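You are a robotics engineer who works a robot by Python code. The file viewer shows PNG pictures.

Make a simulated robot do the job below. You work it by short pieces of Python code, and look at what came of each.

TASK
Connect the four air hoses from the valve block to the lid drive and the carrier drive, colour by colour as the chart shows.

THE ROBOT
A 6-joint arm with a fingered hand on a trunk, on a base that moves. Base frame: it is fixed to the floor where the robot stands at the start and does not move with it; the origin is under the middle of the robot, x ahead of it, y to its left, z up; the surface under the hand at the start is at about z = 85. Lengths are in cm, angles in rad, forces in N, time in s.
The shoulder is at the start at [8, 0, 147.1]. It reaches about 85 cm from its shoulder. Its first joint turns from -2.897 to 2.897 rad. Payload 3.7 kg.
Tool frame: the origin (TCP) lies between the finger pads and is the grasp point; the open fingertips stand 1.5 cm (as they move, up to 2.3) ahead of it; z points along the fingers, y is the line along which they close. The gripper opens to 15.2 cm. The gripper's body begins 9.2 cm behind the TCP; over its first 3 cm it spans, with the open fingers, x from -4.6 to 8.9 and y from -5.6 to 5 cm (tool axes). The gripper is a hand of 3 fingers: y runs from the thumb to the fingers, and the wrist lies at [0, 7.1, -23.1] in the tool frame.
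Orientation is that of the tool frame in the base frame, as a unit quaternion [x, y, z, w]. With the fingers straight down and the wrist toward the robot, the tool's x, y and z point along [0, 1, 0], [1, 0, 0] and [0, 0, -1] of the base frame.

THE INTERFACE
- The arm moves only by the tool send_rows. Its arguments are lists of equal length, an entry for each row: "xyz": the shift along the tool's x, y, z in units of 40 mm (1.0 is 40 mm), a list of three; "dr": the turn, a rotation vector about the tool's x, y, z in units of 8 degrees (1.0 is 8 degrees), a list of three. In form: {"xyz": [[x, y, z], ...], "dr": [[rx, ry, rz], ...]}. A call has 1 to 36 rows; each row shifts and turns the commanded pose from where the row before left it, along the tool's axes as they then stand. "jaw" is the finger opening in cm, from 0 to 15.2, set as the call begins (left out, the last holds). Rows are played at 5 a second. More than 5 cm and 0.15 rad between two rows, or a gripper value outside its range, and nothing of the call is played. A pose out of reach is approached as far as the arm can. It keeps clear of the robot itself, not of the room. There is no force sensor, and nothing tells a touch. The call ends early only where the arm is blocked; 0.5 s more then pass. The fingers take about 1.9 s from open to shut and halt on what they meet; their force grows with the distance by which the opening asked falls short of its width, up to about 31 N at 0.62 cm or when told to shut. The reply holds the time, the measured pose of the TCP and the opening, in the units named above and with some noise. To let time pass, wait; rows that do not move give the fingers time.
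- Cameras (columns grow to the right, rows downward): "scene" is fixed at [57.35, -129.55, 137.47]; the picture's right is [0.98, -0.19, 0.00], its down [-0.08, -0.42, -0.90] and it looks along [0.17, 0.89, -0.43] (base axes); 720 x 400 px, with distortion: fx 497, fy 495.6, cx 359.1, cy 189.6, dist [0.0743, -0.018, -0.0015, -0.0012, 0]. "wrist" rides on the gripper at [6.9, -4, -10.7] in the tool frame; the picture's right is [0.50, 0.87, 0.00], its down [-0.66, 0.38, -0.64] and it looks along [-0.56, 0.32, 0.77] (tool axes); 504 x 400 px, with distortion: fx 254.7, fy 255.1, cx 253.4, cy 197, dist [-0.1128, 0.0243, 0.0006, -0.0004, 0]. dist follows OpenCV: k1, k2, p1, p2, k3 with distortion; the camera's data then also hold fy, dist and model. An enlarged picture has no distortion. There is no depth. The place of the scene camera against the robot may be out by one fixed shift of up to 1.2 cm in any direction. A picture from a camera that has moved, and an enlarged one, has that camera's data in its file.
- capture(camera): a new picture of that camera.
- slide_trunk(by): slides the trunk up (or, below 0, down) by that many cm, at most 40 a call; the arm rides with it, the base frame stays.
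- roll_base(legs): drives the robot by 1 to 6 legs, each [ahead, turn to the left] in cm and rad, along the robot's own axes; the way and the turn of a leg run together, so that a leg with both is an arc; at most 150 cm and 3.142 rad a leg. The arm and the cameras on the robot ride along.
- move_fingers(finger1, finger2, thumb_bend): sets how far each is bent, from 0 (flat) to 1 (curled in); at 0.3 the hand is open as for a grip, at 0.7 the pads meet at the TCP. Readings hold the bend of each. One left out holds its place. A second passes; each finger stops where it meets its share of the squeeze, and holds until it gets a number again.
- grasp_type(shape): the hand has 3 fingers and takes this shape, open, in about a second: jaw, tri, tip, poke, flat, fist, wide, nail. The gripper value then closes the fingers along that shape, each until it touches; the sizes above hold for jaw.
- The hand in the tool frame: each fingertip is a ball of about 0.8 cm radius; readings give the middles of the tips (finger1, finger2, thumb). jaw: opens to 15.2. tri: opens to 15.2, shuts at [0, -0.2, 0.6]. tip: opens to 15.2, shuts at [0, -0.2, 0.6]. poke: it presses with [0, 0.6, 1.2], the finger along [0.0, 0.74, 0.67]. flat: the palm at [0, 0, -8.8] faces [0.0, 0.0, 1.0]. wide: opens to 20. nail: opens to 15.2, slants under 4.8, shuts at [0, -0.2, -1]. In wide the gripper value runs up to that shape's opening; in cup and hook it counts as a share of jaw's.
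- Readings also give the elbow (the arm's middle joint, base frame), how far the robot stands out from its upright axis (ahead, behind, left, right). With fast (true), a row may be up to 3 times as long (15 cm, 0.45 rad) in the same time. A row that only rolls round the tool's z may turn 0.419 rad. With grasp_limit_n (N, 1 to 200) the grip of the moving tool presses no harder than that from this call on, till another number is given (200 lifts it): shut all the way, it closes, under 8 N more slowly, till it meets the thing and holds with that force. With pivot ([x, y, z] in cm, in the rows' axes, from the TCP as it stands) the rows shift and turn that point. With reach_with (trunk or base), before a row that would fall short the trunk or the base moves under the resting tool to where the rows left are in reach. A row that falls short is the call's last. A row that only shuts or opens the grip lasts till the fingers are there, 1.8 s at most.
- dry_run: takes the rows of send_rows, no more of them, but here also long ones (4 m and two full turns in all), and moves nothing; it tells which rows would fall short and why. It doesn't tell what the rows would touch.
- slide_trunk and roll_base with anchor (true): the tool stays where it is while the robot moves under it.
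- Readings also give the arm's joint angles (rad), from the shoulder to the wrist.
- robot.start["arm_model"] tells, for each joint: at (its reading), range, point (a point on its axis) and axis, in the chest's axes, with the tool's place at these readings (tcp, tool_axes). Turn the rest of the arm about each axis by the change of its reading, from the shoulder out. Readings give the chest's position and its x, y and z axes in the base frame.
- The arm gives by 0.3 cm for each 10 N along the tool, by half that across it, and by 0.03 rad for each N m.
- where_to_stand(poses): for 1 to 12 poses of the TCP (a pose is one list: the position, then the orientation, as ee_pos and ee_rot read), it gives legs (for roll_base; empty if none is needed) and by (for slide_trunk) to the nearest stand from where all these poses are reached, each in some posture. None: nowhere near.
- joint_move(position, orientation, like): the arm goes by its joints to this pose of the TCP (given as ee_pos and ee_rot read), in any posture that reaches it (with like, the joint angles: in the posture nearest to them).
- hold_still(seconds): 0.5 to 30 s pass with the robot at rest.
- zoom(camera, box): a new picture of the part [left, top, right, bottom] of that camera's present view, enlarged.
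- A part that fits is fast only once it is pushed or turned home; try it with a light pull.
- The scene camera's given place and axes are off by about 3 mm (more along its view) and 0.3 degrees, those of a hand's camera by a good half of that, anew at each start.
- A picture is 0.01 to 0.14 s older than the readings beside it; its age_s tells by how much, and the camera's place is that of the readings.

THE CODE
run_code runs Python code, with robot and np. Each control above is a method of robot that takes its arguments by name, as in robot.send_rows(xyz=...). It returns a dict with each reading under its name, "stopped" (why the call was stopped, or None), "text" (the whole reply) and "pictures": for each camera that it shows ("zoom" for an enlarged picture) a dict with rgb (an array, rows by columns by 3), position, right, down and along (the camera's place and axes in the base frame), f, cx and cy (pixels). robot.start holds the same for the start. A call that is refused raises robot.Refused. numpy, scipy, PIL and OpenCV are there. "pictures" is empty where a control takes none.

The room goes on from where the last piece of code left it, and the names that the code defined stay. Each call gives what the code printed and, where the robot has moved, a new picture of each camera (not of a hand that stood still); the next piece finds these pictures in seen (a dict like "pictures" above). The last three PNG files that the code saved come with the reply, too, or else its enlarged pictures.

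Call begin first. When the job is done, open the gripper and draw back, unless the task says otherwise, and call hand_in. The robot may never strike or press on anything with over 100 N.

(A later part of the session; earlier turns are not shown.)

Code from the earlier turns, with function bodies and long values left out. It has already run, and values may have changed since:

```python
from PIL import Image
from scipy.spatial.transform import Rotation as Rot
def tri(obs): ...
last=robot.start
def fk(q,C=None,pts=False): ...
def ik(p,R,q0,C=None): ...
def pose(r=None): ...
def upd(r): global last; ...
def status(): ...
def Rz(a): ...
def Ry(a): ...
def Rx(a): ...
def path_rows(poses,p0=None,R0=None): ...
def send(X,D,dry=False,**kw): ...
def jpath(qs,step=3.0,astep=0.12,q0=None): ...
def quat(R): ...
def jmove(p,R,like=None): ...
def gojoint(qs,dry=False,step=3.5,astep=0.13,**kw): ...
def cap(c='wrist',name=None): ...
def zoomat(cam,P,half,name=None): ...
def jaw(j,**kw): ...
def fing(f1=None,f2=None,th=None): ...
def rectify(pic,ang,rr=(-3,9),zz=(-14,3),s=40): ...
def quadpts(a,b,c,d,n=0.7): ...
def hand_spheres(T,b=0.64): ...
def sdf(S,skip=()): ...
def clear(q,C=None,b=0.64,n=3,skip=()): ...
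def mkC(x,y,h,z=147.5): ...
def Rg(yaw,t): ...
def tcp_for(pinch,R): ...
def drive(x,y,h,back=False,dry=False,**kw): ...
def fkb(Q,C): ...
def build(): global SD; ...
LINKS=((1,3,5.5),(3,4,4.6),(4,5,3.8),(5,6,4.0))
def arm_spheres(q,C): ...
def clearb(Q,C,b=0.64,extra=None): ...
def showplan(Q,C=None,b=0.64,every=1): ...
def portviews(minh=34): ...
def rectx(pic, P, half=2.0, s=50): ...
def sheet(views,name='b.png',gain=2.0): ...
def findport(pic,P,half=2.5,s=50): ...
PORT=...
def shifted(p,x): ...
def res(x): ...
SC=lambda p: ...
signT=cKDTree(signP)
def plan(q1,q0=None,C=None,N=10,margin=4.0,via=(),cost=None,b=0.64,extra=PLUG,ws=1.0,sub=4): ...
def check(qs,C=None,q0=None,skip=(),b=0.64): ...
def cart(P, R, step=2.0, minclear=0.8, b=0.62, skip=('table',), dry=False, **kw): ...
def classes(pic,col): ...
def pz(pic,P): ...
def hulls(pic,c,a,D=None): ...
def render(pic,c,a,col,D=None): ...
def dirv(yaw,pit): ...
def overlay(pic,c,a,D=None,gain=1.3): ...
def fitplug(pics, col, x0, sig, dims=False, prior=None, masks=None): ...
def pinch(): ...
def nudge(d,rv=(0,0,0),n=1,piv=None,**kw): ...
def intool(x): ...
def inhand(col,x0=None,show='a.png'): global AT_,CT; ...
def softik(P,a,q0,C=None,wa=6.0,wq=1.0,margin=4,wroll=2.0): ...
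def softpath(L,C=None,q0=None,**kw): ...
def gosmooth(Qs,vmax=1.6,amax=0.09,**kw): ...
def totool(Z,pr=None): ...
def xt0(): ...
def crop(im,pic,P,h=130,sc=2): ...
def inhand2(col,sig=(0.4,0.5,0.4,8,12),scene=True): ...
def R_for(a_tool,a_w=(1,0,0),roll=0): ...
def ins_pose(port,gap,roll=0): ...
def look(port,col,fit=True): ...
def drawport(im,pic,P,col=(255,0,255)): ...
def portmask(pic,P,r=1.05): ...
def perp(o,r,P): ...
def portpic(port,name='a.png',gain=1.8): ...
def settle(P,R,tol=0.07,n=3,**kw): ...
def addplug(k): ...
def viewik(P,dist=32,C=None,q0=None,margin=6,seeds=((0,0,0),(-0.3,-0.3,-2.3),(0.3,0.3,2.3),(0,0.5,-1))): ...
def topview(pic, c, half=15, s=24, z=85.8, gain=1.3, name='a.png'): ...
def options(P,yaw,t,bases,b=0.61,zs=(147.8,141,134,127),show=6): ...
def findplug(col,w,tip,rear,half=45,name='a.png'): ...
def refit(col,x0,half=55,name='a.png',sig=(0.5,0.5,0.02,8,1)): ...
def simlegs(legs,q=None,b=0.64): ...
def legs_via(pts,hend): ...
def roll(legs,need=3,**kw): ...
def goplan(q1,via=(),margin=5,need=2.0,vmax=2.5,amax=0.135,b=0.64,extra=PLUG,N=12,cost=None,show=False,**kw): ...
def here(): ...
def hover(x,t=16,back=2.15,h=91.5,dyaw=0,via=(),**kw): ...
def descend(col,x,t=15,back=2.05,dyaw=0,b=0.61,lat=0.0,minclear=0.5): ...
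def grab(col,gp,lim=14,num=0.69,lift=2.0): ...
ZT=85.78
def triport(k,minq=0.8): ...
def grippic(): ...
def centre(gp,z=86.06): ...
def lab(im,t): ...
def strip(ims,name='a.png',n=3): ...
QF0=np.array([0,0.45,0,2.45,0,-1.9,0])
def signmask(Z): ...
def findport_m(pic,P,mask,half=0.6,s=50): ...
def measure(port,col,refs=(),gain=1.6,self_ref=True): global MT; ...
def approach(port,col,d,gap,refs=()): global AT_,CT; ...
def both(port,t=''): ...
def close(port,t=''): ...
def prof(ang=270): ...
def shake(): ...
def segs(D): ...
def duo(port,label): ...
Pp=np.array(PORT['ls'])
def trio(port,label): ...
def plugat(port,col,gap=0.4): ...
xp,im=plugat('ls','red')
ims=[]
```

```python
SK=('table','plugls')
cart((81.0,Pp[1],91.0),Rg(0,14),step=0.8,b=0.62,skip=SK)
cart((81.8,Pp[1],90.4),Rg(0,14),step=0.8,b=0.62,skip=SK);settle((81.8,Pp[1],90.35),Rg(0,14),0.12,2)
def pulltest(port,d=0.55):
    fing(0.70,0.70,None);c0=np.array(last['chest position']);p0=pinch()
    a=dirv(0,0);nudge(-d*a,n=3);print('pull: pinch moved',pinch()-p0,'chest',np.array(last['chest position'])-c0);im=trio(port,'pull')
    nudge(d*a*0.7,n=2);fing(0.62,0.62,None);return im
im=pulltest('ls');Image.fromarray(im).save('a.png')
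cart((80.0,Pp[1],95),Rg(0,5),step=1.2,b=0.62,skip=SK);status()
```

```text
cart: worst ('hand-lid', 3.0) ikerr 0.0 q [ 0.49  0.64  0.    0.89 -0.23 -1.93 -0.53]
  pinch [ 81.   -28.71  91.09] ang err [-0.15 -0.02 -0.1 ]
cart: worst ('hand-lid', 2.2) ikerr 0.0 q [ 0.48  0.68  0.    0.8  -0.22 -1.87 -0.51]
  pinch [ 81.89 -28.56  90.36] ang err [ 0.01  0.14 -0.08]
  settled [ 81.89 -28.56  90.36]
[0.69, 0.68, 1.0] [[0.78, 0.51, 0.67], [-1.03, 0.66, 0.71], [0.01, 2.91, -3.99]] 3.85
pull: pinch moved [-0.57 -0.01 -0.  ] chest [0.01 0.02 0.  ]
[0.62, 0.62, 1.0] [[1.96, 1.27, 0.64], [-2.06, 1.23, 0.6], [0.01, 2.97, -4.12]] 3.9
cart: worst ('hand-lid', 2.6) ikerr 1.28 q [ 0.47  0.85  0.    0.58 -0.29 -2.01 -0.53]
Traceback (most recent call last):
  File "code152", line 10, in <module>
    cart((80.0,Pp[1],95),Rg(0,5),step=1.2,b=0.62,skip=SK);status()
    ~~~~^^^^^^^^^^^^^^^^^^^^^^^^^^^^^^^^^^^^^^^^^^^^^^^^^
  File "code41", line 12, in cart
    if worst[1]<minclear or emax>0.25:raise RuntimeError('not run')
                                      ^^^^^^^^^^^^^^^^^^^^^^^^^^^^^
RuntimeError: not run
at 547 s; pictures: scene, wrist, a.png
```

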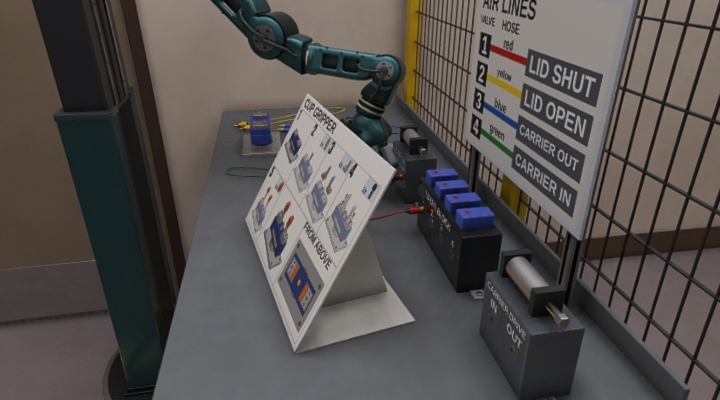

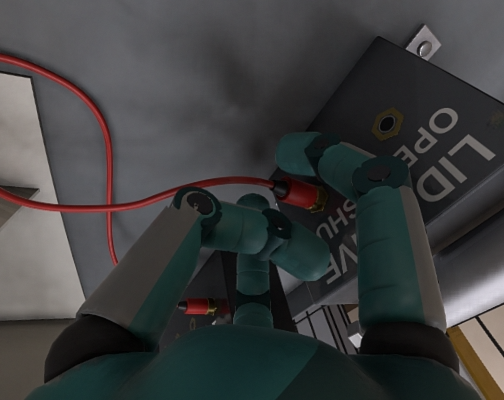

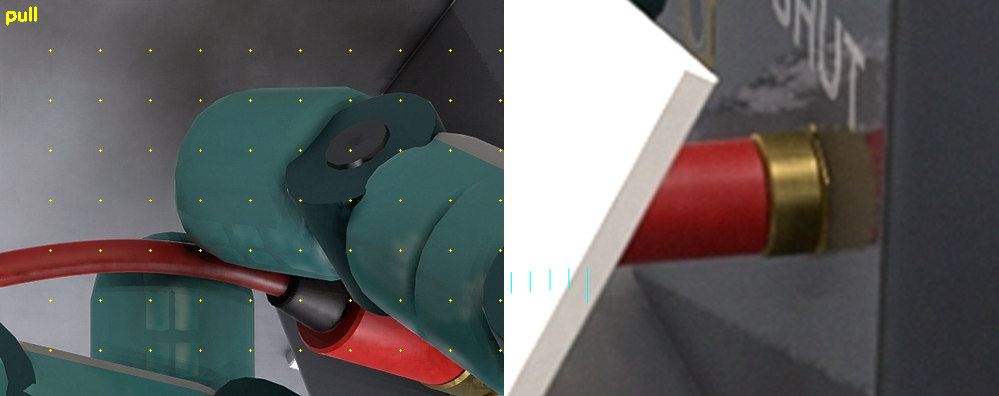

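```python
def pulltest(port,d=0.5,xoff=2.4):
    P=np.array(PORT[port]);sk=('table','plug'+port)
    fing(0.635,0.635,None);cart((P[0]-xoff,P[1],90.65),Rg(0,14),step=0.6,b=0.635,skip=sk,minclear=0.5)
    nudge((0,0,0),grasp_limit_n=6);fing(0.68,0.68,None);c0=np.array(last['chest position']);p0=pinch()
    nudge((-d,0,0),n=3);print('pull: pinch moved',pinch()-p0,'chest',np.array(last['chest position'])-c0);im=trio(port,'pull')
    fing(0.635,0.635,None);nudge((-1.2,0,0.3),n=2,grasp_limit_n=200);return im
im=pulltest('ls');Image.fromarray(im).save('a.png')
cart((80.5,Pp[1],95),Rg(0,22),step=1.2,b=0.62,skip=SK);status()
```

```text
[0.63, 0.63, 1.0] [[1.95, 1.13, 0.66], [-1.92, 1.08, 0.62], [0.05, 2.84, -4.02]] 3.83
cart: worst ('hand-lid', 1.0) ikerr 0.0 q [ 0.47  0.75  0.    0.67 -0.21 -1.82 -0.49]
  pinch [ 83.15 -28.6   90.57] ang err [0.21 0.06 0.27]
[0.65, 0.65, 1.0] [[1.57, 0.89, 0.7], [-1.52, 0.77, 0.7], [-0.04, 2.9, -4.09]] 3.98
pull: pinch moved [-0.56 -0.03  0.03] chest [-0.02  0.    0.  ]
[0.64, 0.63, 1.0] [[1.66, 1.01, 0.54], [-1.73, 1.02, 0.75], [-0.01, 2.87, -4.22]] 3.92
cart: worst ('hand-lid', 2.9) ikerr 0.91 q [ 0.54  0.5   0.    1.26 -0.18 -2.01 -0.61]
Traceback (most recent call last):
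  File "code153", line 9, in <module>
    cart((80.5,Pp[1],95),Rg(0,22),step=1.2,b=0.62,skip=SK);status()
    ~~~~^^^^^^^^^^^^^^^^^^^^^^^^^^^^^^^^^^^^^^^^^^^^^^^^^^
  File "code41", line 12, in cart
    if worst[1]<minclear or emax>0.25:raise RuntimeError('not run')
                                      ^^^^^^^^^^^^^^^^^^^^^^^^^^^^^
RuntimeError: not run
at 555 s; pictures: scene, wrist, a.png
```

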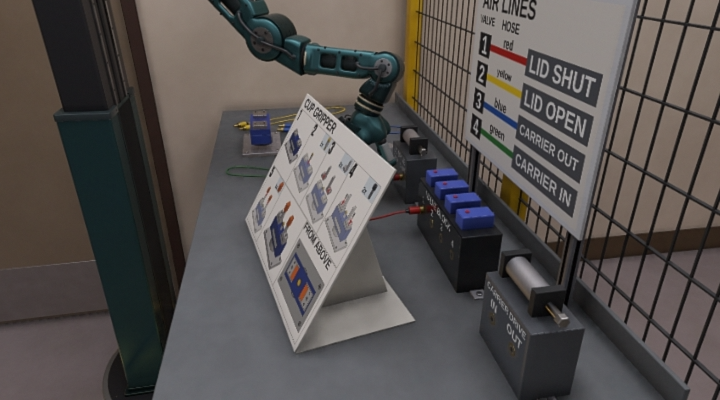

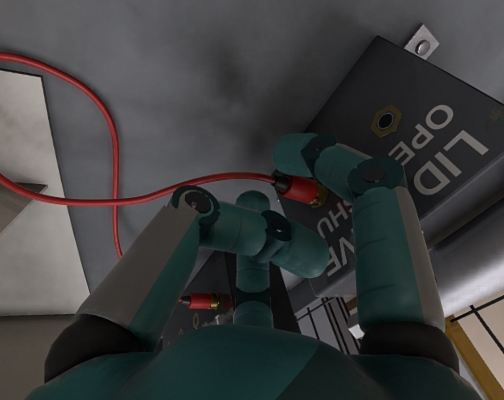

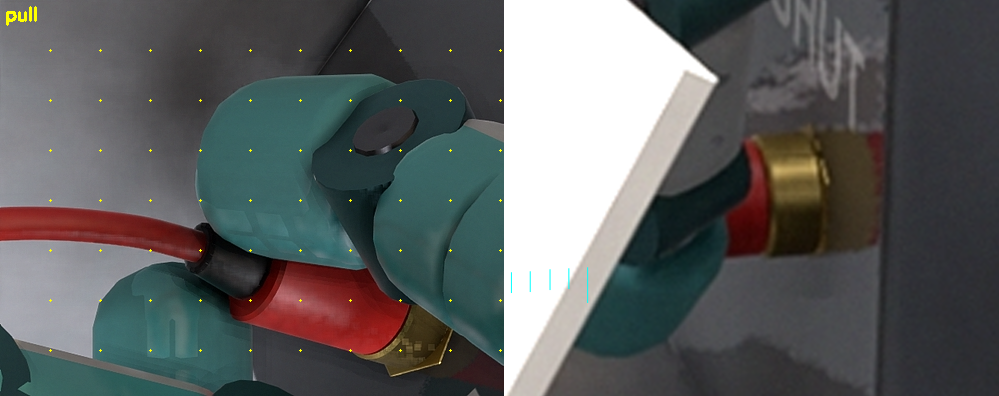

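```python
fing(0.61,0.61,None)
upd(robot.slide_trunk(by=2.5));status()
Q=softpath([((80.5,-28.5,97),0,20),((78,-27,103),0,25)]);check(Q,b=0.61,skip=('table',))
gosmooth(Q,vmax=1.5)
qv=viewik((62,-14,85),30)
```

```text
[0.61, 0.61, 1.0] [[2.14, 1.17, 0.68], [-2.15, 1.3, 0.75], [0.02, 3.03, -3.93]] 3.85
p [ 80.36 -28.51  93.68] z [ 0.24 -0.   -0.97] x [ 0.  1. -0.] open 3.86 q [ 0.48  0.65  0.    0.88 -0.22 -1.93 -0.52] base [30.18, -4.63, -0.007] chest z 147.32
[ 0.73  0.67  0.    0.9   0.1  -1.97 -0.97] [ 80.2 -28.5  97.6] plug yaw/pitch 6 15 roll 0.37 [('hand-sign', 3.6), ('arm-sign', 3.7)]
[ 0.78  0.89  0.    0.5   0.21 -1.97 -1.22] [ 79.8 -27.  102.3] plug yaw/pitch 11 21 roll 0.58 [('hand-sign', 1.6), ('arm-sign', 4.0)]
min clear [('hand-plugls', 1.6), ('hand-sign', 1.6), ('hand-lid', 2.7), ('arm-sign', 3.7), ('hand-lidc', 4.3)]
16 rows
p [ 78.71 -27.52 102.31] z [ 0.39  0.68 -0.62] x [-0.36  0.73  0.58] open 3.86 q [ 0.78  0.92  0.    0.43  0.2  -1.93 -1.23] base [30.18, -4.63, -0.007] chest z 147.73
1.1 [ 1.02 -0.38  0.    2.37  0.97 -1.97  1.43] cam [ 61. -14. 114.] [('hand-lever', 7.2), ('hand-wbox', 9.8)]
1.1 [ 1.02 -0.38  0.    2.37  0.97 -1.97  1.43] cam [ 61. -14. 114.] [('hand-lever', 7.2), ('hand-wbox', 9.8)]
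1.4 [ 0.09  0.04  0.    2.28 -0.72 -1.97 -2.5 ] cam [ 60. -21. 118.] [('hand-lever', 5.7), ('hand-sign', 10.2)]
at 560 s; pictures: scene, wrist
```

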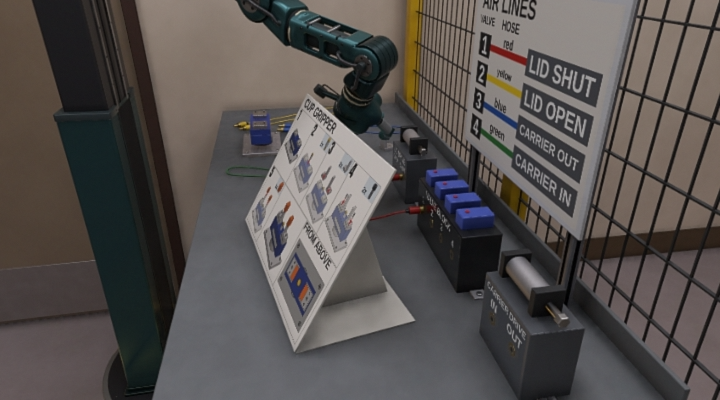

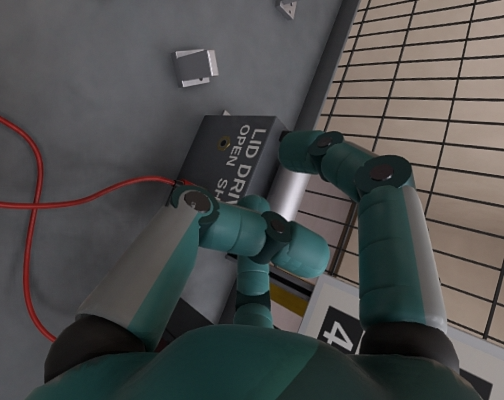

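```python
qv=np.array([0.09,0.04,0,2.28,-0.72,-1.97,-2.5])
Q=plan(qv,margin=5,N=12,extra=None,b=0.61);showplan(Q,b=0.61,every=1);check(Q[1:],b=0.61,skip=('table',))
```

```text
[ 0.78  0.92  0.    0.43  0.2  -1.93 -1.23] [ 78.8 -27.6 102.3] [ 0.39  0.68 -0.62] [('hand-sign', 1.6), ('arm-sign', 4.0)]
[ 0.73  0.84  0.    0.56  0.13 -1.94 -1.33] [ 78.3 -25.4 100.7] [ 0.3   0.7  -0.65] [('hand-sign', 2.1), ('hand-lidc', 5.0)]
[ 0.67  0.76  0.    0.69  0.06 -1.96 -1.43] [ 77.5 -23.4  99.6] [ 0.21  0.71 -0.68] [('hand-sign', 2.8), ('hand-lid', 5.0)]
[ 0.62  0.69  0.    0.83 -0.01 -1.97 -1.53] [ 76.9 -21.8  98.8] [ 0.12  0.69 -0.71] [('hand-sign', 3.4), ('hand-lid', 5.0)]
[ 0.56  0.63  0.    0.98 -0.08 -1.97 -1.62] [ 76.5 -20.4  98.2] [ 0.06  0.66 -0.75] [('hand-sign', 4.1), ('hand-lid', 5.0)]
[ 0.5   0.56  0.    1.12 -0.14 -1.97 -1.71] [ 76.1 -19.1  98. ] [ 0.01  0.61 -0.79] [('hand-sign', 4.7), ('hand-lidc', 5.1)]
[ 0.45  0.49  0.    1.26 -0.21 -1.97 -1.8 ] [ 75.4 -18.   98.1] [-0.04  0.55 -0.83] [('hand-sign', 5.0), ('hand-wbox', 5.3)]
[ 0.4   0.43  0.    1.41 -0.28 -1.97 -1.9 ] [ 74.4 -17.2  98.4] [-0.08  0.48 -0.87] [('hand-sign', 5.0), ('hand-wbox', 5.0)]
[ 0.35  0.37  0.    1.56 -0.36 -1.97 -2.  ] [ 73.2 -16.5  99.1] [-0.11  0.4  -0.91] [('hand-sign', 5.0), ('hand-wbox', 5.1)]
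[ 0.29  0.3   0.    1.7  -0.43 -1.96 -2.09] [ 71.8 -16.  100. ] [-0.13  0.31 -0.94] [('hand-sign', 5.0), ('hand-wbox', 5.1)]
[ 0.25  0.24  0.    1.85 -0.51 -1.96 -2.2 ] [ 70.2 -15.7 101.3] [-0.14  0.22 -0.96] [('hand-lever', 5.2), ('hand-sign', 5.3)]
[ 0.2   0.17  0.    1.99 -0.59 -1.96 -2.3 ] [ 68.3 -15.5 102.8] [-0.14  0.13 -0.98] [('hand-lever', 5.0), ('hand-sign', 6.2)]
[ 0.14  0.11  0.    2.14 -0.66 -1.96 -2.4 ] [ 66.1 -15.2 104.4] [-0.14  0.05 -0.99] [('hand-lever', 5.0), ('hand-sign', 8.0)]
[ 0.09  0.04  0.    2.28 -0.72 -1.97 -2.5 ] [ 63.7 -14.9 106.1] [-0.14 -0.03 -0.99] [('hand-lever', 5.4), ('hand-wbox', 10.1)]
min clear [('hand-sign', 1.7), ('arm-sign', 4.4), ('hand-lidc', 4.9), ('hand-lid', 4.9), ('hand-lever', 4.9)]
at 560 s; pictures: none, as the robot has not moved
```

```python
gosmooth(Q[1:],vmax=2.0,amax=0.12)
w=cap('wrist');topview(w,(62,-15),28,14)
```

```text
23 rows
p [ 63.6  -14.74 105.77] z [-0.13 -0.03 -0.99] x [-0.92 -0.36  0.14] open 3.86 q [ 0.08  0.04  0.    2.28 -0.72 -1.97 -2.5 ] base [30.18, -4.63, -0.007] chest z 147.72
at 565 s; pictures: scene, wrist, a.png
```

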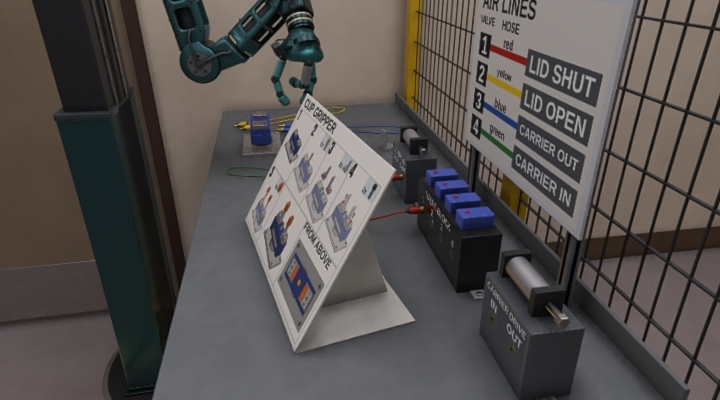

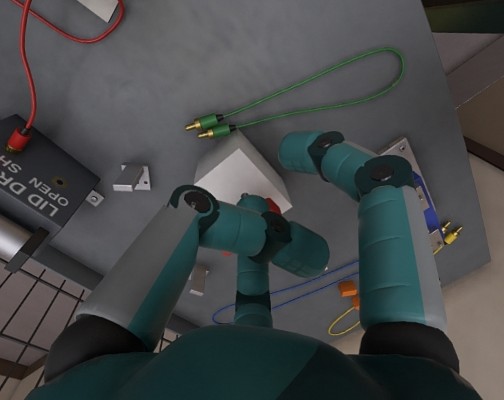

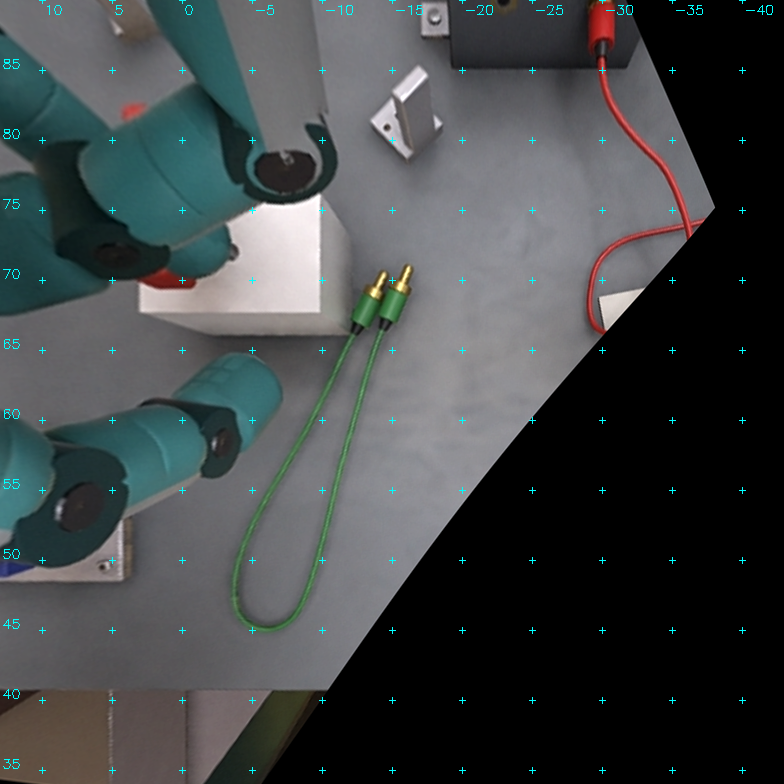

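```python
import time
def basem(x,y,h):
    col=39-max(x+u*np.cos(h)-v*np.sin(h) for u in (-5,-27) for v in (-14,14))
    return min(col,min(np.hypot(x-u,y-v) for u,v in ((45.8,-88.3),(45.8,49.1),(26.5,-102)))-33,54-y-31)
def solve(P,yaw,t,b,zc,bb=0.66):
    R=Rg(yaw,t);C=mkC(*b,zc);sh=C[:3,:3]@[8,0,0]+C[:3,3];hd=np.arctan2(P[1]-sh[1],P[0]-sh[0])-b[2];rel=(np.radians(yaw)-hd-b[2]+np.pi)%(2*np.pi)-np.pi
    q,e=ik(tcp_for(P,R),R,[-hd,0.6,0,1.2,-0.6*np.sin(rel),-1.7,-0.9*rel],C)
    return q,e,C
t0=time.time()
for port in ('v4','ci','co'):
    P=np.array(PORT[port]);res=[]
    for sx in np.arange(31,44.1,1.0):
        for sy in np.arange(-65,-49,2.0):
            cands=[(basem(sx-8*np.cos(h),sy-8*np.sin(h),h),h) for h in np.arange(-1.2,0.41,0.1)];m,h=max(cands)
            if m<2:continue
            b=(sx-8*np.cos(h),sy-8*np.sin(h),h)
            q1,e1,C=solve((P[0]-4.5,P[1],91.0),0,15,b,147.7)
            if e1>0.05:continue
            q2,e2,C=solve((P[0]-2.2,P[1],90.3),0,15,b,147.7)
            if e2>0.05:continue
            c=min(clear(q,C,0.66,1,('table','valve','car'))[0][1] for q in (q1,q2))
            res.append((c,sx,sy,np.round(b,2),round(m,1),q1[5].round(2),q2[3].round(2)))
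    print(port,time.time()-t0)
    for r in sorted([r for r in res if r[6]>0.5 and r[5]>-1.99],key=lambda r:-r[0])[:8]:print('  ',r)
```

```text
v4 3.5607683658599854
   (1.0, np.float64(33.0), np.float64(-63.0), array([ 28.03, -56.73,  -0.9 ]), np.float64(3.1), np.float64(-1.9), np.float64(0.51))
   (1.0, np.float64(33.0), np.float64(-61.0), array([ 27.43, -55.26,  -0.8 ]), np.float64(4.8), np.float64(-1.9), np.float64(0.51))
   (0.9, np.float64(34.0), np.float64(-53.0), array([ 26.63, -49.88,  -0.4 ]), np.float64(9.9), np.float64(-1.9), np.float64(0.56))
   (0.8, np.float64(34.0), np.float64(-55.0), array([ 26.98, -51.16,  -0.5 ]), np.float64(8.6), np.float64(-1.92), np.float64(0.61))
   (0.8, np.float64(35.0), np.float64(-51.0), array([ 27.36, -48.64,  -0.3 ]), np.float64(10.7), np.float64(-1.92), np.float64(0.65))
   (0.7, np.float64(34.0), np.float64(-57.0), array([ 27.4 , -52.48,  -0.6 ]), np.float64(7.3), np.float64(-1.93), np.float64(0.64))
   (0.6, np.float64(34.0), np.float64(-63.0), array([ 28.43, -57.26,  -0.8 ]), np.float64(2.6), np.float64(-1.94), np.float64(0.67))
   (0.6, np.float64(34.0), np.float64(-61.0), array([ 27.88, -55.85,  -0.7 ]), np.float64(4.1), np.float64(-1.94), np.float64(0.67))
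ci 7.240095615386963
   (1.8, np.float64(37.0), np.float64(-59.0), array([ 30.4 , -54.48,  -0.6 ]), np.float64(4.2), np.float64(-1.86), np.float64(0.54))
   (1.7, np.float64(37.0), np.float64(-61.0), array([ 30.88, -55.85,  -0.7 ]), np.float64(2.7), np.float64(-1.9), np.float64(0.65))
   (1.5, np.float64(38.0), np.float64(-57.0), array([ 30.98, -53.16,  -0.5 ]), np.float64(5.1), np.float64(-1.86), np.float64(0.56))
   (1.4, np.float64(38.0), np.float64(-59.0), array([ 31.4 , -54.48,  -0.6 ]), np.float64(3.8), np.float64(-1.9), np.float64(0.68))
   (1.4, np.float64(39.0), np.float64(-55.0), array([ 31.63, -51.88,  -0.4 ]), np.float64(6.1), np.float64(-1.85), np.float64(0.56))
   (1.3, np.float64(40.0), np.float64(-53.0), array([ 32.36, -50.64,  -0.3 ]), np.float64(7.0), np.float64(-1.83), np.float64(0.54))
   (1.3, np.float64(41.0), np.float64(-51.0), array([ 33.16, -49.41,  -0.2 ]), np.float64(7.9), np.float64(-1.81), np.float64(0.51))
   (1.2, np.float64(39.0), np.float64(-57.0), array([ 31.98, -53.16,  -0.5 ]), np.float64(4.7), np.float64(-1.89), np.float64(0.69))
co 11.045620441436768
   (2.8, np.float64(40.0), np.float64(-59.0), array([ 32.98, -55.16,  -0.5 ]), np.float64(2.5), np.float64(-1.83), np.float64(0.55))
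   (2.8, np.float64(41.0), np.float64(-59.0), array([ 33.98, -55.16,  -0.5 ]), np.float64(2.2), np.float64(-1.86), np.float64(0.67))
   (2.8, np.float64(41.0), np.float64(-57.0), array([ 33.63, -53.88,  -0.4 ]), np.float64(3.5), np.float64(-1.81), np.float64(0.51))
   (2.8, np.float64(42.0), np.float64(-57.0), array([ 34.63, -53.88,  -0.4 ]), np.float64(3.2), np.float64(-1.84), np.float64(0.65))
   (2.8, np.float64(43.0), np.float64(-57.0), array([ 35.63, -53.88,  -0.4 ]), np.float64(2.5), np.float64(-1.87), np.float64(0.75))
   (2.8, np.float64(43.0), np.float64(-55.0), array([ 35.36, -52.64,  -0.3 ]), np.float64(4.2), np.float64(-1.81), np.float64(0.6))
   (2.8, np.float64(44.0), np.float64(-55.0), array([ 36.36, -52.64,  -0.3 ]), np.float64(3.3), np.float64(-1.84), np.float64(0.71))
   (2.8, np.float64(44.0), np.float64(-53.0), array([ 36.16, -51.41,  -0.2 ]), np.float64(5.0), np.float64(-1.78), np.float64(0.53))
at 565 s; pictures: none, as the robot has not moved
```

```python
print(LINKS)
def crit(q,C,b=0.66):
    T,A=arm_spheres(q,C);H=hand_spheres(T,b);out=[]
    for nm,S in (('arm',A),('hand',H)):
        d,i=signT.query(S[:,:3]);d=d-S[:,3];k=d.argmin();out.append((nm,k,round(d[k],1),S[k].round(1),signT.data[i[k]].round(1)))
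    return out
def solveR(P,R,b,zc,q0=None):
    C=mkC(*b,zc);sh=C[:3,:3]@[8,0,0]+C[:3,3];hd=np.arctan2(P[1]-sh[1],P[0]-sh[0])-b[2];rel=-hd-b[2]
    q,e=ik(tcp_for(P,R),R,q0 if q0 is not None else [-hd,0.6,0,1.0,-0.6*np.sin(rel),-1.7,-0.9*rel],C);return q,e,C
Rx=lambda a:Rot.from_rotvec([np.radians(a),0,0]).as_matrix()
P=np.array(PORT['v4']);b=(27.43,-55.26,-0.8)
for pp in ((P[0]-4.5,P[1],91.0),(P[0]-2.2,P[1],90.3)):
    q,e,C=solve(pp,0,15,b,147.7);print(q,crit(q,C),fk(q,C,True)[1].round(1))
for t in (8,11,15):
  for roll_ in (-10,0,10):
    best=None
    for sx in np.arange(32,38,0.5):
        b=(sx-8*np.cos(0.5),-56+8*np.sin(0.5),-0.5);R=Rx(roll_)@Rg(0,t)
        q1,e1,C=solveR((P[0]-4.3,P[1],90.9),R,b,147.8);q2,e2,C=solveR((P[0]-2.2,P[1],90.9),R,b,147.8)
        if max(e1,e2)>0.05 or q2[3]<0.45:continue
        c=min(clear(q,C,0.66,1,('table','valve','car'))[0][1] for q in (q1,q2))
        if best is None or c>best[0]:best=(c,sx,q1[5].round(2),q2[3].round(2),clear(q2,C,0.66,2))
    print(t,roll_,best)
```

```text
((1, 3, 5.5), (3, 4, 4.6), (4, 5, 3.8), (5, 6, 4.0))
[-0.79  0.61  0.    0.86 -0.01 -1.9  -0.01] [('arm', np.int64(29), np.float64(1.0), array([ 71.1, -61.5, 116.5,   3.8]), array([ 70.8, -61.5, 111.7])), ('hand', np.int64(18), np.float64(2.3), array([ 73.6, -61.6, 100.8,   2.1]), array([ 69.6, -62.3,  99.2]))] [[ 32.7 -61.  157.5]
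 [ 32.7 -61.  147.7]
 [ 38.6 -61.1 139.3]
 [ 55.1 -61.3 121.7]
 [ 63.  -61.4 117.3]
 [ 80.7 -61.6 115.4]
 [ 77.8 -61.6 109.1]]
[-0.79  0.77  0.    0.51 -0.01 -1.72 -0.01] [('arm', np.int64(28), np.float64(2.7), array([ 72.2, -61.5, 118. ,   3.8]), array([ 70.8, -61.5, 111.7])), ('hand', np.int64(18), np.float64(4.2), array([ 75.9, -61.6, 100.1,   2.1]), array([ 70.2, -62.9,  97.9]))] [[ 32.7 -61.  157.5]
 [ 32.7 -61.  147.7]
 [ 39.8 -61.1 140.4]
 [ 59.  -61.3 125.6]
 [ 66.  -61.4 119.9]
 [ 83.  -61.6 114.7]
 [ 80.1 -61.6 108.4]]
8 -10 (1.4, np.float64(36.0), np.float64(-1.97), np.float64(0.5), [('hand-valve', 0.6), ('hand-valves', 1.8)])
8 0 (1.6, np.float64(36.0), np.float64(-1.98), np.float64(0.49), [('hand-valve', 0.6), ('hand-valves', 1.8)])
8 10 (1.3, np.float64(37.0), np.float64(-2.0), np.float64(0.51), [('hand-valve', 0.6), ('hand-valves', 1.8)])
11 -10 (1.4, np.float64(34.5), np.float64(-1.92), np.float64(0.47), [('hand-valve', 0.7), ('hand-valves', 2.1)])
11 0 (1.6, np.float64(34.5), np.float64(-1.92), np.float64(0.46), [('hand-valve', 0.7), ('hand-valves', 2.1)])
11 10 (1.2, np.float64(35.5), np.float64(-1.94), np.float64(0.48), [('hand-valve', 0.7), ('hand-valves', 2.1)])
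15 -10 (1.1, np.float64(33.0), np.float64(-1.86), np.float64(0.52), [('hand-valve', 0.9), ('hand-valves', 2.4)])
15 0 (1.3, np.float64(33.0), np.float64(-1.86), np.float64(0.51), [('hand-valve', 0.9), ('hand-valves', 2.4)])
15 10 (0.9, np.float64(34.0), np.float64(-1.89), np.float64(0.53), [('hand-valve', 0.9), ('hand-valves', 2.4)])
at 565 s; pictures: none, as the robot has not moved
```

```python
def pickmap(b,zc,xs=range(48,82,4),ys=range(-32,-10,4),yaws=range(-120,121,30),t=15):
    for x_ in xs:
        row=[]
        for y_ in ys:
            ok=[]
            for yw in yaws:
                q,e,C=solve((x_,y_,86.1),yw,t,b,zc)
                if e>0.05 or q[3]<0.45 or q[5]<-1.97 or abs(q[6])>2.9:continue
                if clear(q,C,0.61,1,('table',))[0][1]>1.5:ok.append(yw)
            row.append(f'{y_}:{ok}'.replace(' ',''))
        print(x_,' '.join(row))
BV4=(33-8*np.cos(0.6),-58+8*np.sin(0.6),-0.6);print(BV4,basem(*BV4))
pickmap(BV4,147.7,xs=range(52,78,5),ys=range(-28,-10,5))
```

```text
(np.float64(26.397315080722574), np.float64(-53.48286021283972), -0.6) 6.85846716866336
52 -28:[-90,-60] -23:[-90,-60,-30,0,30,60,90] -18:[-90,-60,-30,0,30,60,90,120] -13:[]
57 -28:[-90] -23:[-90,-60,-30,0,30] -18:[-60,-30,0,30,60,90,120] -13:[]
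62 -28:[] -23:[-90,-30,0,30] -18:[] -13:[]
67 -28:[] -23:[] -18:[] -13:[]
72 -28:[] -23:[] -18:[] -13:[]
77 -28:[] -23:[] -18:[] -13:[]
at 565 s; pictures: none, as the robot has not moved
```

```python
BV4=(34.3-8*np.cos(0.45),-53+8*np.sin(0.45),-0.45);print(BV4,basem(*BV4))
pickmap(BV4,147.7,xs=range(54,70,3),ys=range(-26,-13,3),yaws=(-75,-50,-25,0))
b,z=here()
for P_ in ((57,-9.2,86.1),(54,-18,86.1),(57,-9.2,92)):
    print(P_);options(P_,75,0,b,b=0.7,zs=(147.7,141,134))
```

```text
(np.float64(27.096423181178583), np.float64(-49.52027572711016), -0.45) 10.054509641835601
54 -26:[-75,-50,-25] -23:[-75,-50,-25,0] -20:[-75,-50,-25,0] -17:[-75,-50,-25,0] -14:[-75,-50,-25,0]
57 -26:[-75,-50,-25] -23:[-75,-50,-25,0] -20:[-75,-50,-25,0] -17:[-50,-25,0] -14:[-50,-25,0]
60 -26:[-75,-50,-25] -23:[-50,-25,0] -20:[-50,-25,0] -17:[-50,-25,0] -14:[-25,0]
63 -26:[] -23:[-25,0] -20:[-25,0] -17:[] -14:[]
66 -26:[] -23:[] -20:[0] -17:[] -14:[]
69 -26:[] -23:[] -20:[] -17:[] -14:[]
(57, -9.2, 86.1)
   (30.18, -4.63, -0.007, 147.7) [-0.08 -0.26  0.    1.81 -0.67 -1.76 -1.3 ] 0.24 [('hand-lever', 2.3), ('arm-lever', 3.4)]
   (30.18, -4.63, -0.007, 141) [-0.08 -0.26  0.    2.07 -0.72 -1.96 -1.47] 0.05 [('hand-lever', 2.3), ('arm-lever', 3.4)]
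(54, -18, 86.1)
   (30.18, -4.63, -0.007, 147.7) [ 0.39 -0.3   0.    1.84 -0.7  -1.46 -1.65] 0.55 [('hand-sign', 8.3), ('arm-lever', 8.5)]
   (30.18, -4.63, -0.007, 141) [ 0.39 -0.31  0.    2.1  -0.69 -1.66 -1.81] 0.35 [('hand-sign', 8.3), ('arm-lever', 8.5)]
   (30.18, -4.63, -0.007, 134) [ 0.39 -0.26  0.    2.34 -0.73 -1.87 -2.  ] 0.13 [('hand-sign', 8.3), ('arm-lever', 8.5)]
(57, -9.2, 92)
   (30.18, -4.63, -0.007, 147.7) [-0.08 -0.27  0.    2.04 -0.71 -1.94 -1.45] 0.07 [('hand-lever', 2.6), ('hand-wbox', 4.7)]
at 565 s; pictures: none, as the robot has not moved
```

```python
fing(0.7,0.7,None)
o=options((57,-11.2,89),80,0,b,b=0.7,zs=(147.7,))
goplan(o[0][2],b=0.7,extra=None,need=2.5)
w=cap('wrist');topview(w,(60,-12),14,24,z=85.22);print(pinch())
```

```text
[0.69, 0.69, 1.0] [[0.8, 0.51, 0.6], [-0.79, 0.5, 0.6], [0.01, 3.06, -4.03]] 3.84
   (30.18, -4.63, -0.007, 147.7) [ 0.02 -0.28  0.    1.94 -0.7  -1.73 -1.51] 0.27 [('hand-lever', 3.1), ('hand-wbox', 4.2)]
min clear [('hand-lever', 3.3), ('hand-wbox', 4.1), ('arm-lever', 5.2), ('hand-sign', 9.9), ('arm-wbox', 11.4)]
14 rows
p [ 56.92 -12.53  89.54] z [ 0. -0. -1.] x [-0.99  0.17 -0.  ] open 3.86 q [ 0.01 -0.28  0.    1.94 -0.7  -1.73 -1.51] base [30.18, -4.63, -0.007] chest z 147.72
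[ 57.08 -11.64  88.94]
at 569 s; pictures: scene, wrist, a.png
```

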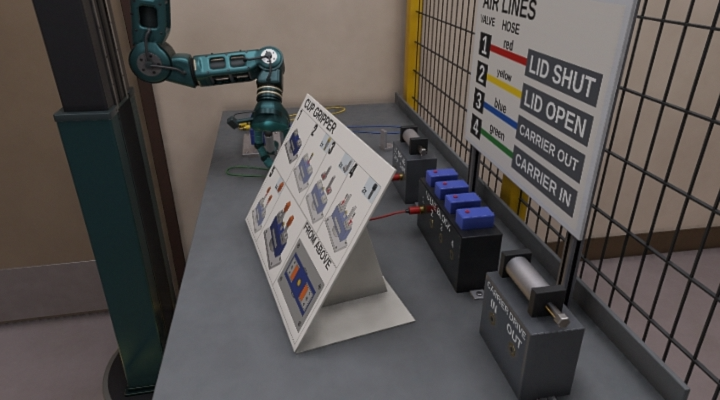

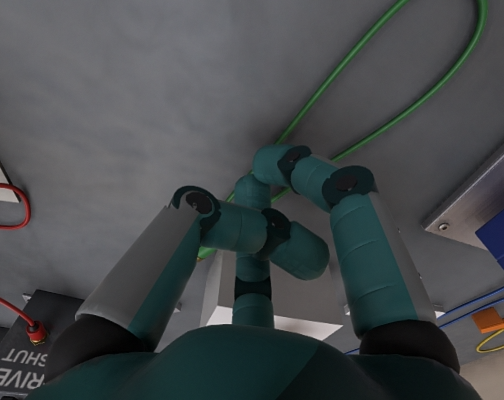

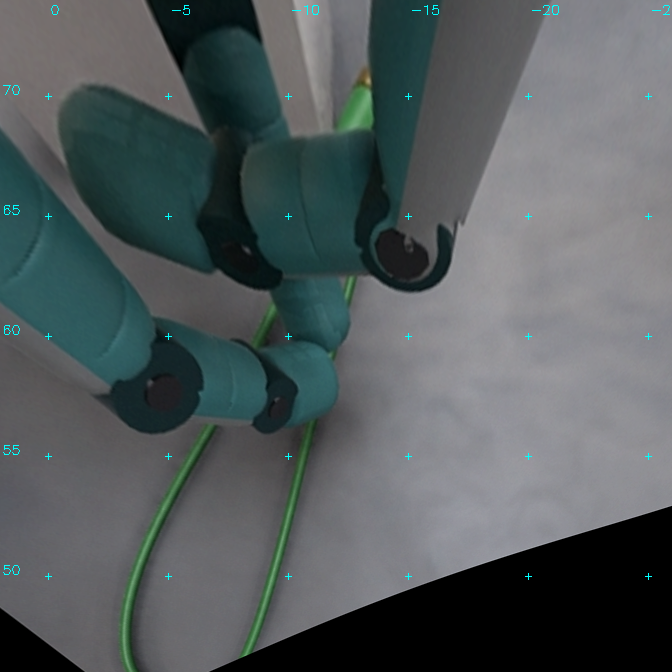

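```python
p=pinch();nudge((57.07-p[0],-10.6-p[1],87.0-p[2]),n=3);settle((57.07,-10.6,86.9),Rg(80,0),0.12,2)
p=pinch();nudge((0,0,86.18-p[2]),n=3);print(pinch());i1=lab(grippic(),'pressed')
nudge((-3.0,-3.5,0),n=8);print(pinch());i2=lab(grippic(),'dragged')
strip([i1,i2],'b.png')
w=cap('wrist');topview(w,(56,-14),16,20,z=85.22)
```

```text
settled [ 56.92 -10.72  86.93]
[ 56.97 -10.49  86.23]
[ 54.17 -14.22  86.25]
at 575 s; pictures: scene, wrist, b.png, a.png
```

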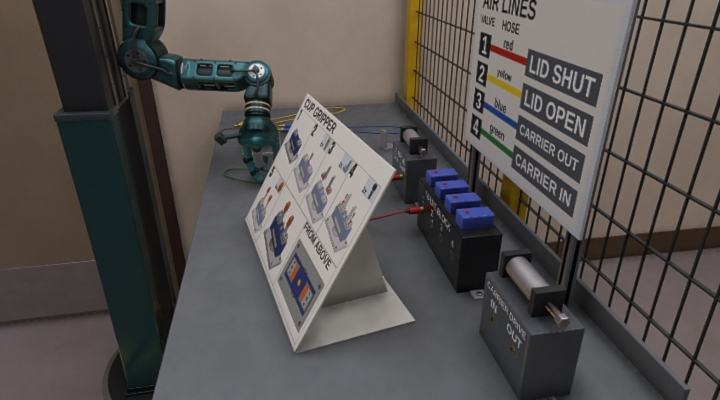

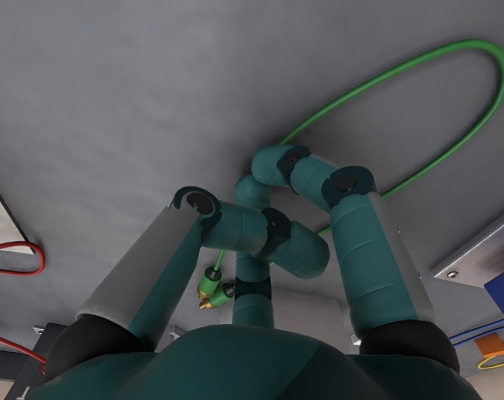

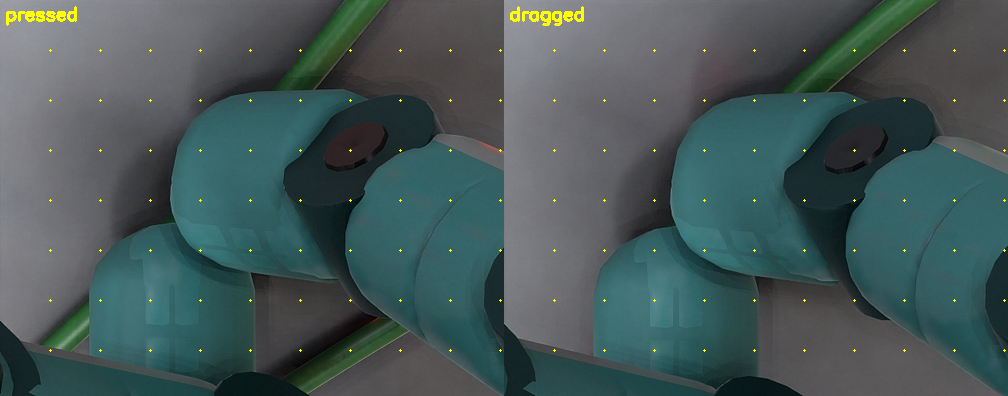

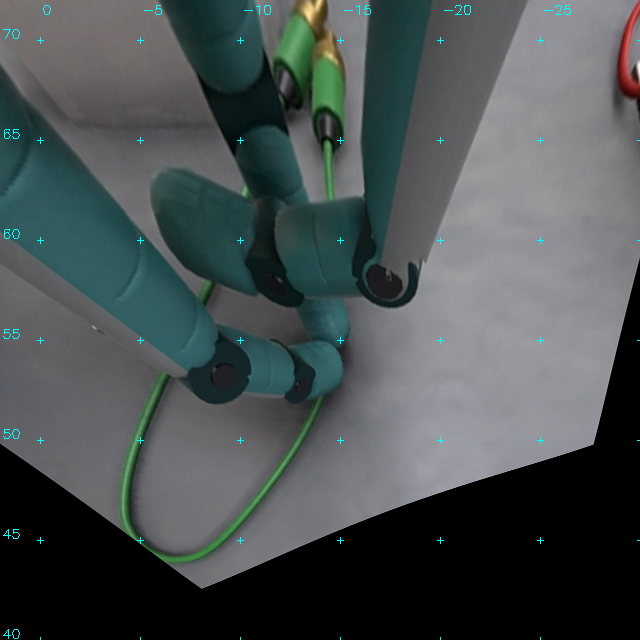

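```python
p=pinch();cart((50,-23,86.15),Rg(80,0),step=0.6,b=0.7)
w=cap('wrist');topview(w,(56,-16),16,20,z=85.5)
```

```text
cart: worst ('hand-sign', 5.6) ikerr 0.0 q [ 0.73 -0.35  0.    1.87 -0.63 -1.19 -1.99]
  pinch [ 49.88 -22.84  86.23] ang err [0.03 0.34 0.33]
at 579 s; pictures: scene, wrist, a.png
```

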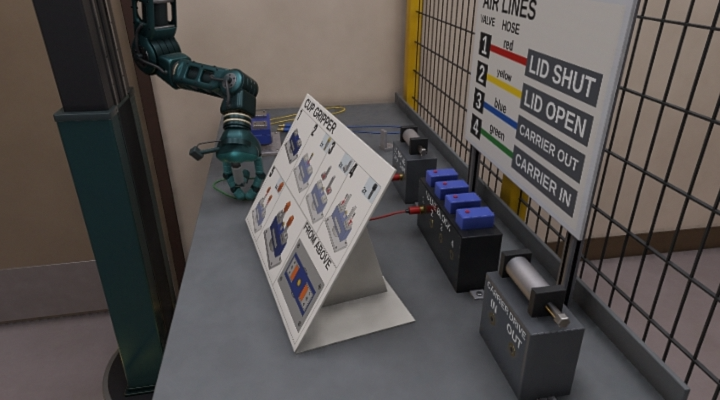

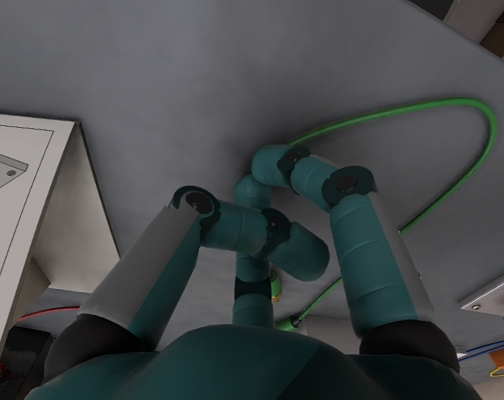

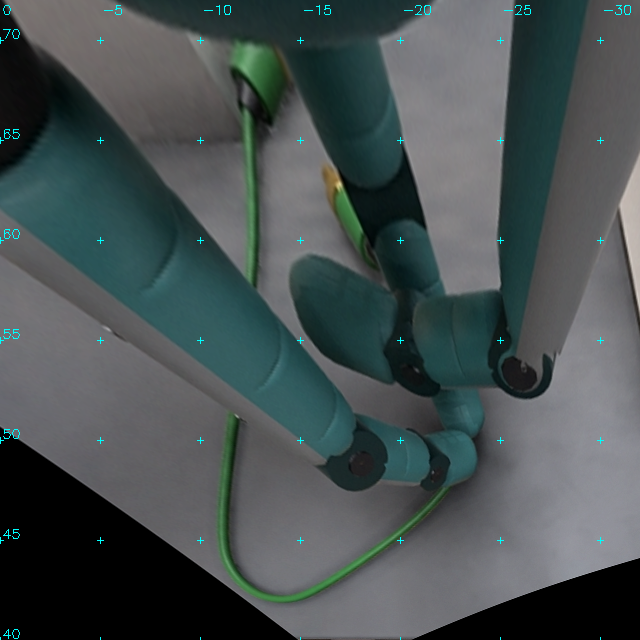

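```python
cart((50,-22,90),Rg(80,0),step=1.2,b=0.7)
fing(0.61,0.61,None)
qv=np.array([0.2,0.0,0,2.25,-0.72,-1.9,-2.5])
goplan(qv,b=0.61,extra=None,need=2.5)
w=cap('wrist');topview(w,(57,-17),20,18,z=85.6)
```

```text
cart: worst ('hand-sign', 6.2) ikerr 0.0 q [ 0.69 -0.37  0.    2.04 -0.61 -1.32 -2.05]
  pinch [ 50.01 -22.07  89.86] ang err [-0.05 -0.57  0.33]
[0.61, 0.61, 1.0] [[2.19, 1.09, 0.66], [-2.23, 1.33, 0.51], [-0.01, 2.98, -4.08]] 3.85
min clear [('hand-sign', 5.0), ('hand-lever', 7.7), ('arm-sign', 9.3), ('hand-wbox', 9.3), ('arm-lever', 14.8)]
14 rows
p [ 61.85 -18.09 104.49] z [-0.16 -0.05 -0.99] x [-0.94 -0.29  0.17] open 3.86 q [ 0.19  0.    0.    2.25 -0.73 -1.9  -2.49] base [30.18, -4.63, -0.007] chest z 147.81
at 585 s; pictures: scene, wrist, a.png
```

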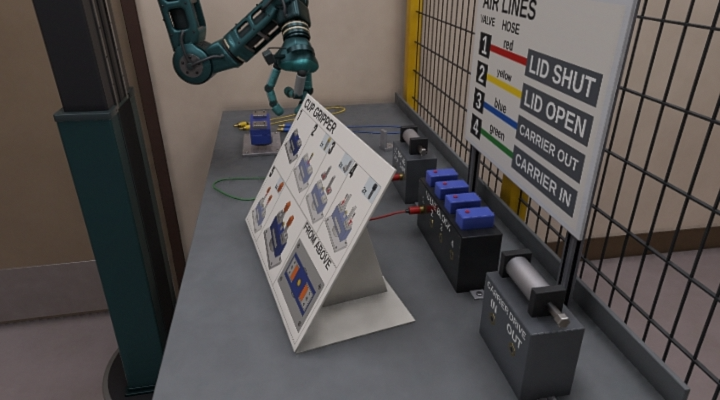

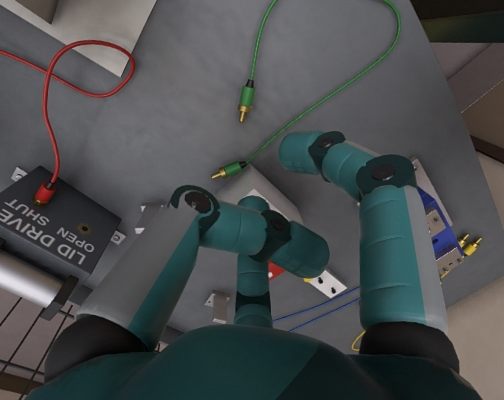

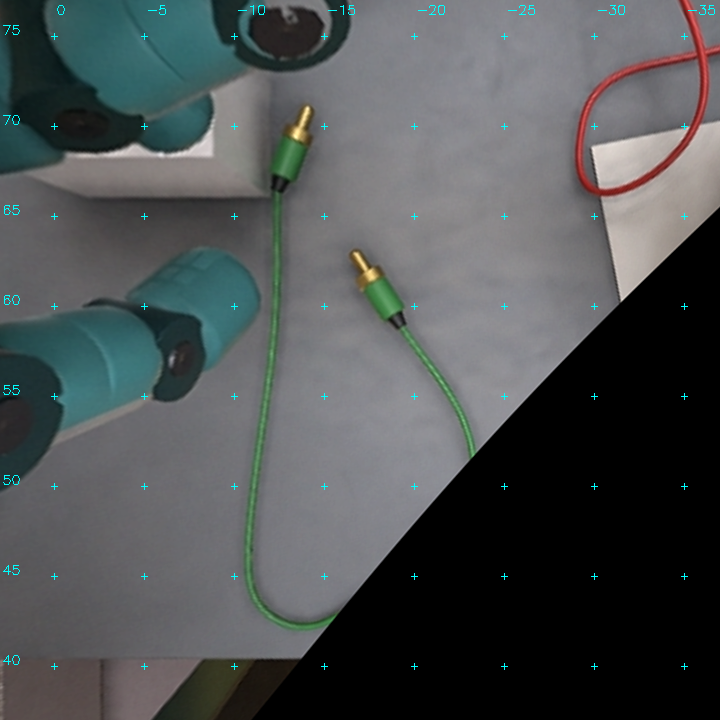

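```python
xA=refit('green',np.r_[62,-17.3,ZT,32,0],35)
print(options((60.5,-18.2,86),32,15,[BV4],zs=(147.7,141)) and '')
goplan(QF0,b=0.61,extra=None,need=3)
pre=(BV4[0]-8*np.cos(BV4[2]),BV4[1]-8*np.sin(BV4[2]))
L=legs_via([(pre[0]-0.2,-4.6),pre,BV4[:2]],BV4[2]);print(L);simlegs(L)
```

```text
plug [ 61.83 -17.34  85.8   32.75   1.61] 144
   (np.float64(27.096423181178583), np.float64(-49.52027572711016), -0.45, 147.7) [-1.37  0.47  0.    0.91  0.15 -1.79  0.36] 0.22 [('hand-wbox', 6.2), ('arm-sign', 6.4)]

min clear [('hand-lever', 6.8), ('hand-sign', 8.3), ('hand-wbox', 9.8), ('arm-lever', 13.3), ('hand-lidc', 14.7)]
27 rows
p [ 89.27  -5.38 139.03] z [ 0.99 -0.01  0.12] x [0.01 1.   0.  ] open 3.87 q [ 0.    0.45  0.    2.45  0.   -1.91  0.  ] base [30.18, -4.63, -0.007] chest z 147.81
[[0.0, 0.004139365055170874], [-10.487196547196264, 0.0], [0.0, -1.563109538717551], [41.441034070470316, 0.0], [0.0, 1.1159701736623804], [7.999999999999998, 0.0]]
end 27.1 -49.5 -0.45 arm ('arm-lever', 13.4) column-table 5.1 base 10.1
at 591 s; pictures: scene, wrist, a.png
```

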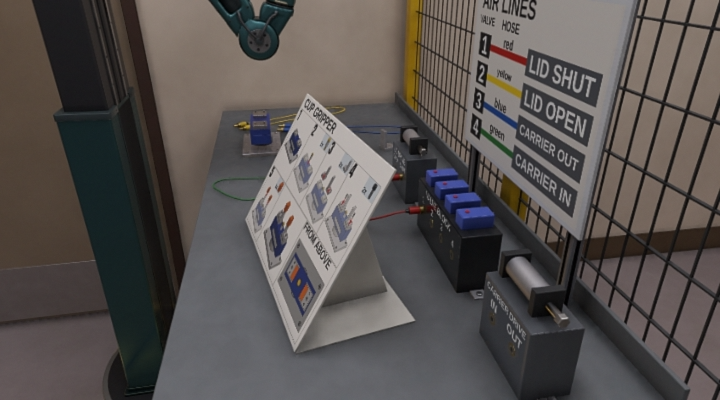

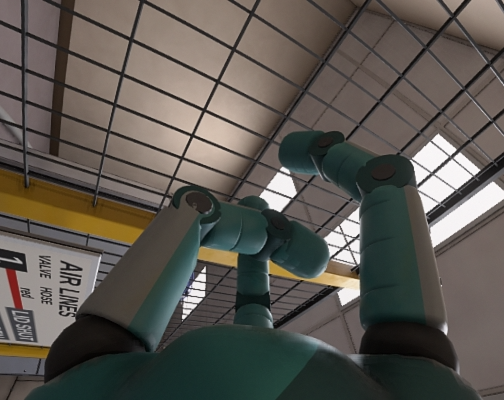

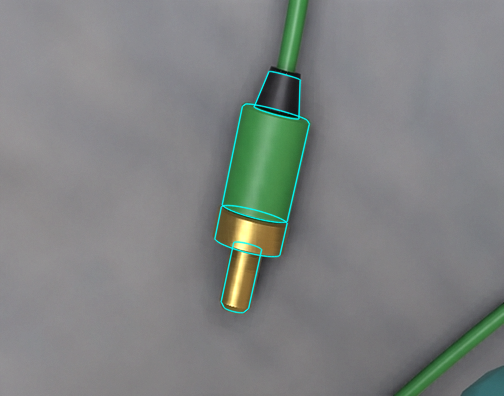

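```python
QFL=QF0.copy();QFL[0]=-0.95
gosmooth([QFL],vmax=4.5,amax=0.14)
roll(L[1:4])
L=legs_via([BV4[:2]],BV4[2]);print(L);roll(L)
```

```text
17 rows
p [ 68.05  36.67 138.81] z [0.58 0.8  0.13] x [-0.81  0.59 -0.01] open 3.87 q [-0.95  0.44  0.    2.45 -0.   -1.89 -0.01] base [30.18, -4.63, -0.007] chest z 147.81
end 19.7 -46.0 -1.57 arm ('hand-wall', 14.8) column-table 5.3 base 16.7
p [ 62.31 -83.66 138.92] z [ 0.82 -0.56  0.13] x [ 0.57  0.82 -0.  ] open 3.85 q [-0.95  0.44  0.    2.45  0.   -1.89 -0.  ] base [20.13, -46.7, -1.559] chest z 147.63
[[0.0, 1.174329545990937], [7.515650811219816, 0.0], [0.0, -0.0653295459909371]]
end 27.1 -49.5 -0.45 arm ('arm-sign', 13.0) column-table 5.2 base 10.1
p [ 79.37 -28.56 138.94] z [0.87 0.47 0.13] x [-0.48  0.88 -0.  ] open 3.85 q [-0.95  0.44  0.    2.45  0.   -1.89 -0.  ] base [27.01, -49.41, -0.45] chest z 147.72
at 607 s; pictures: scene, wrist
```

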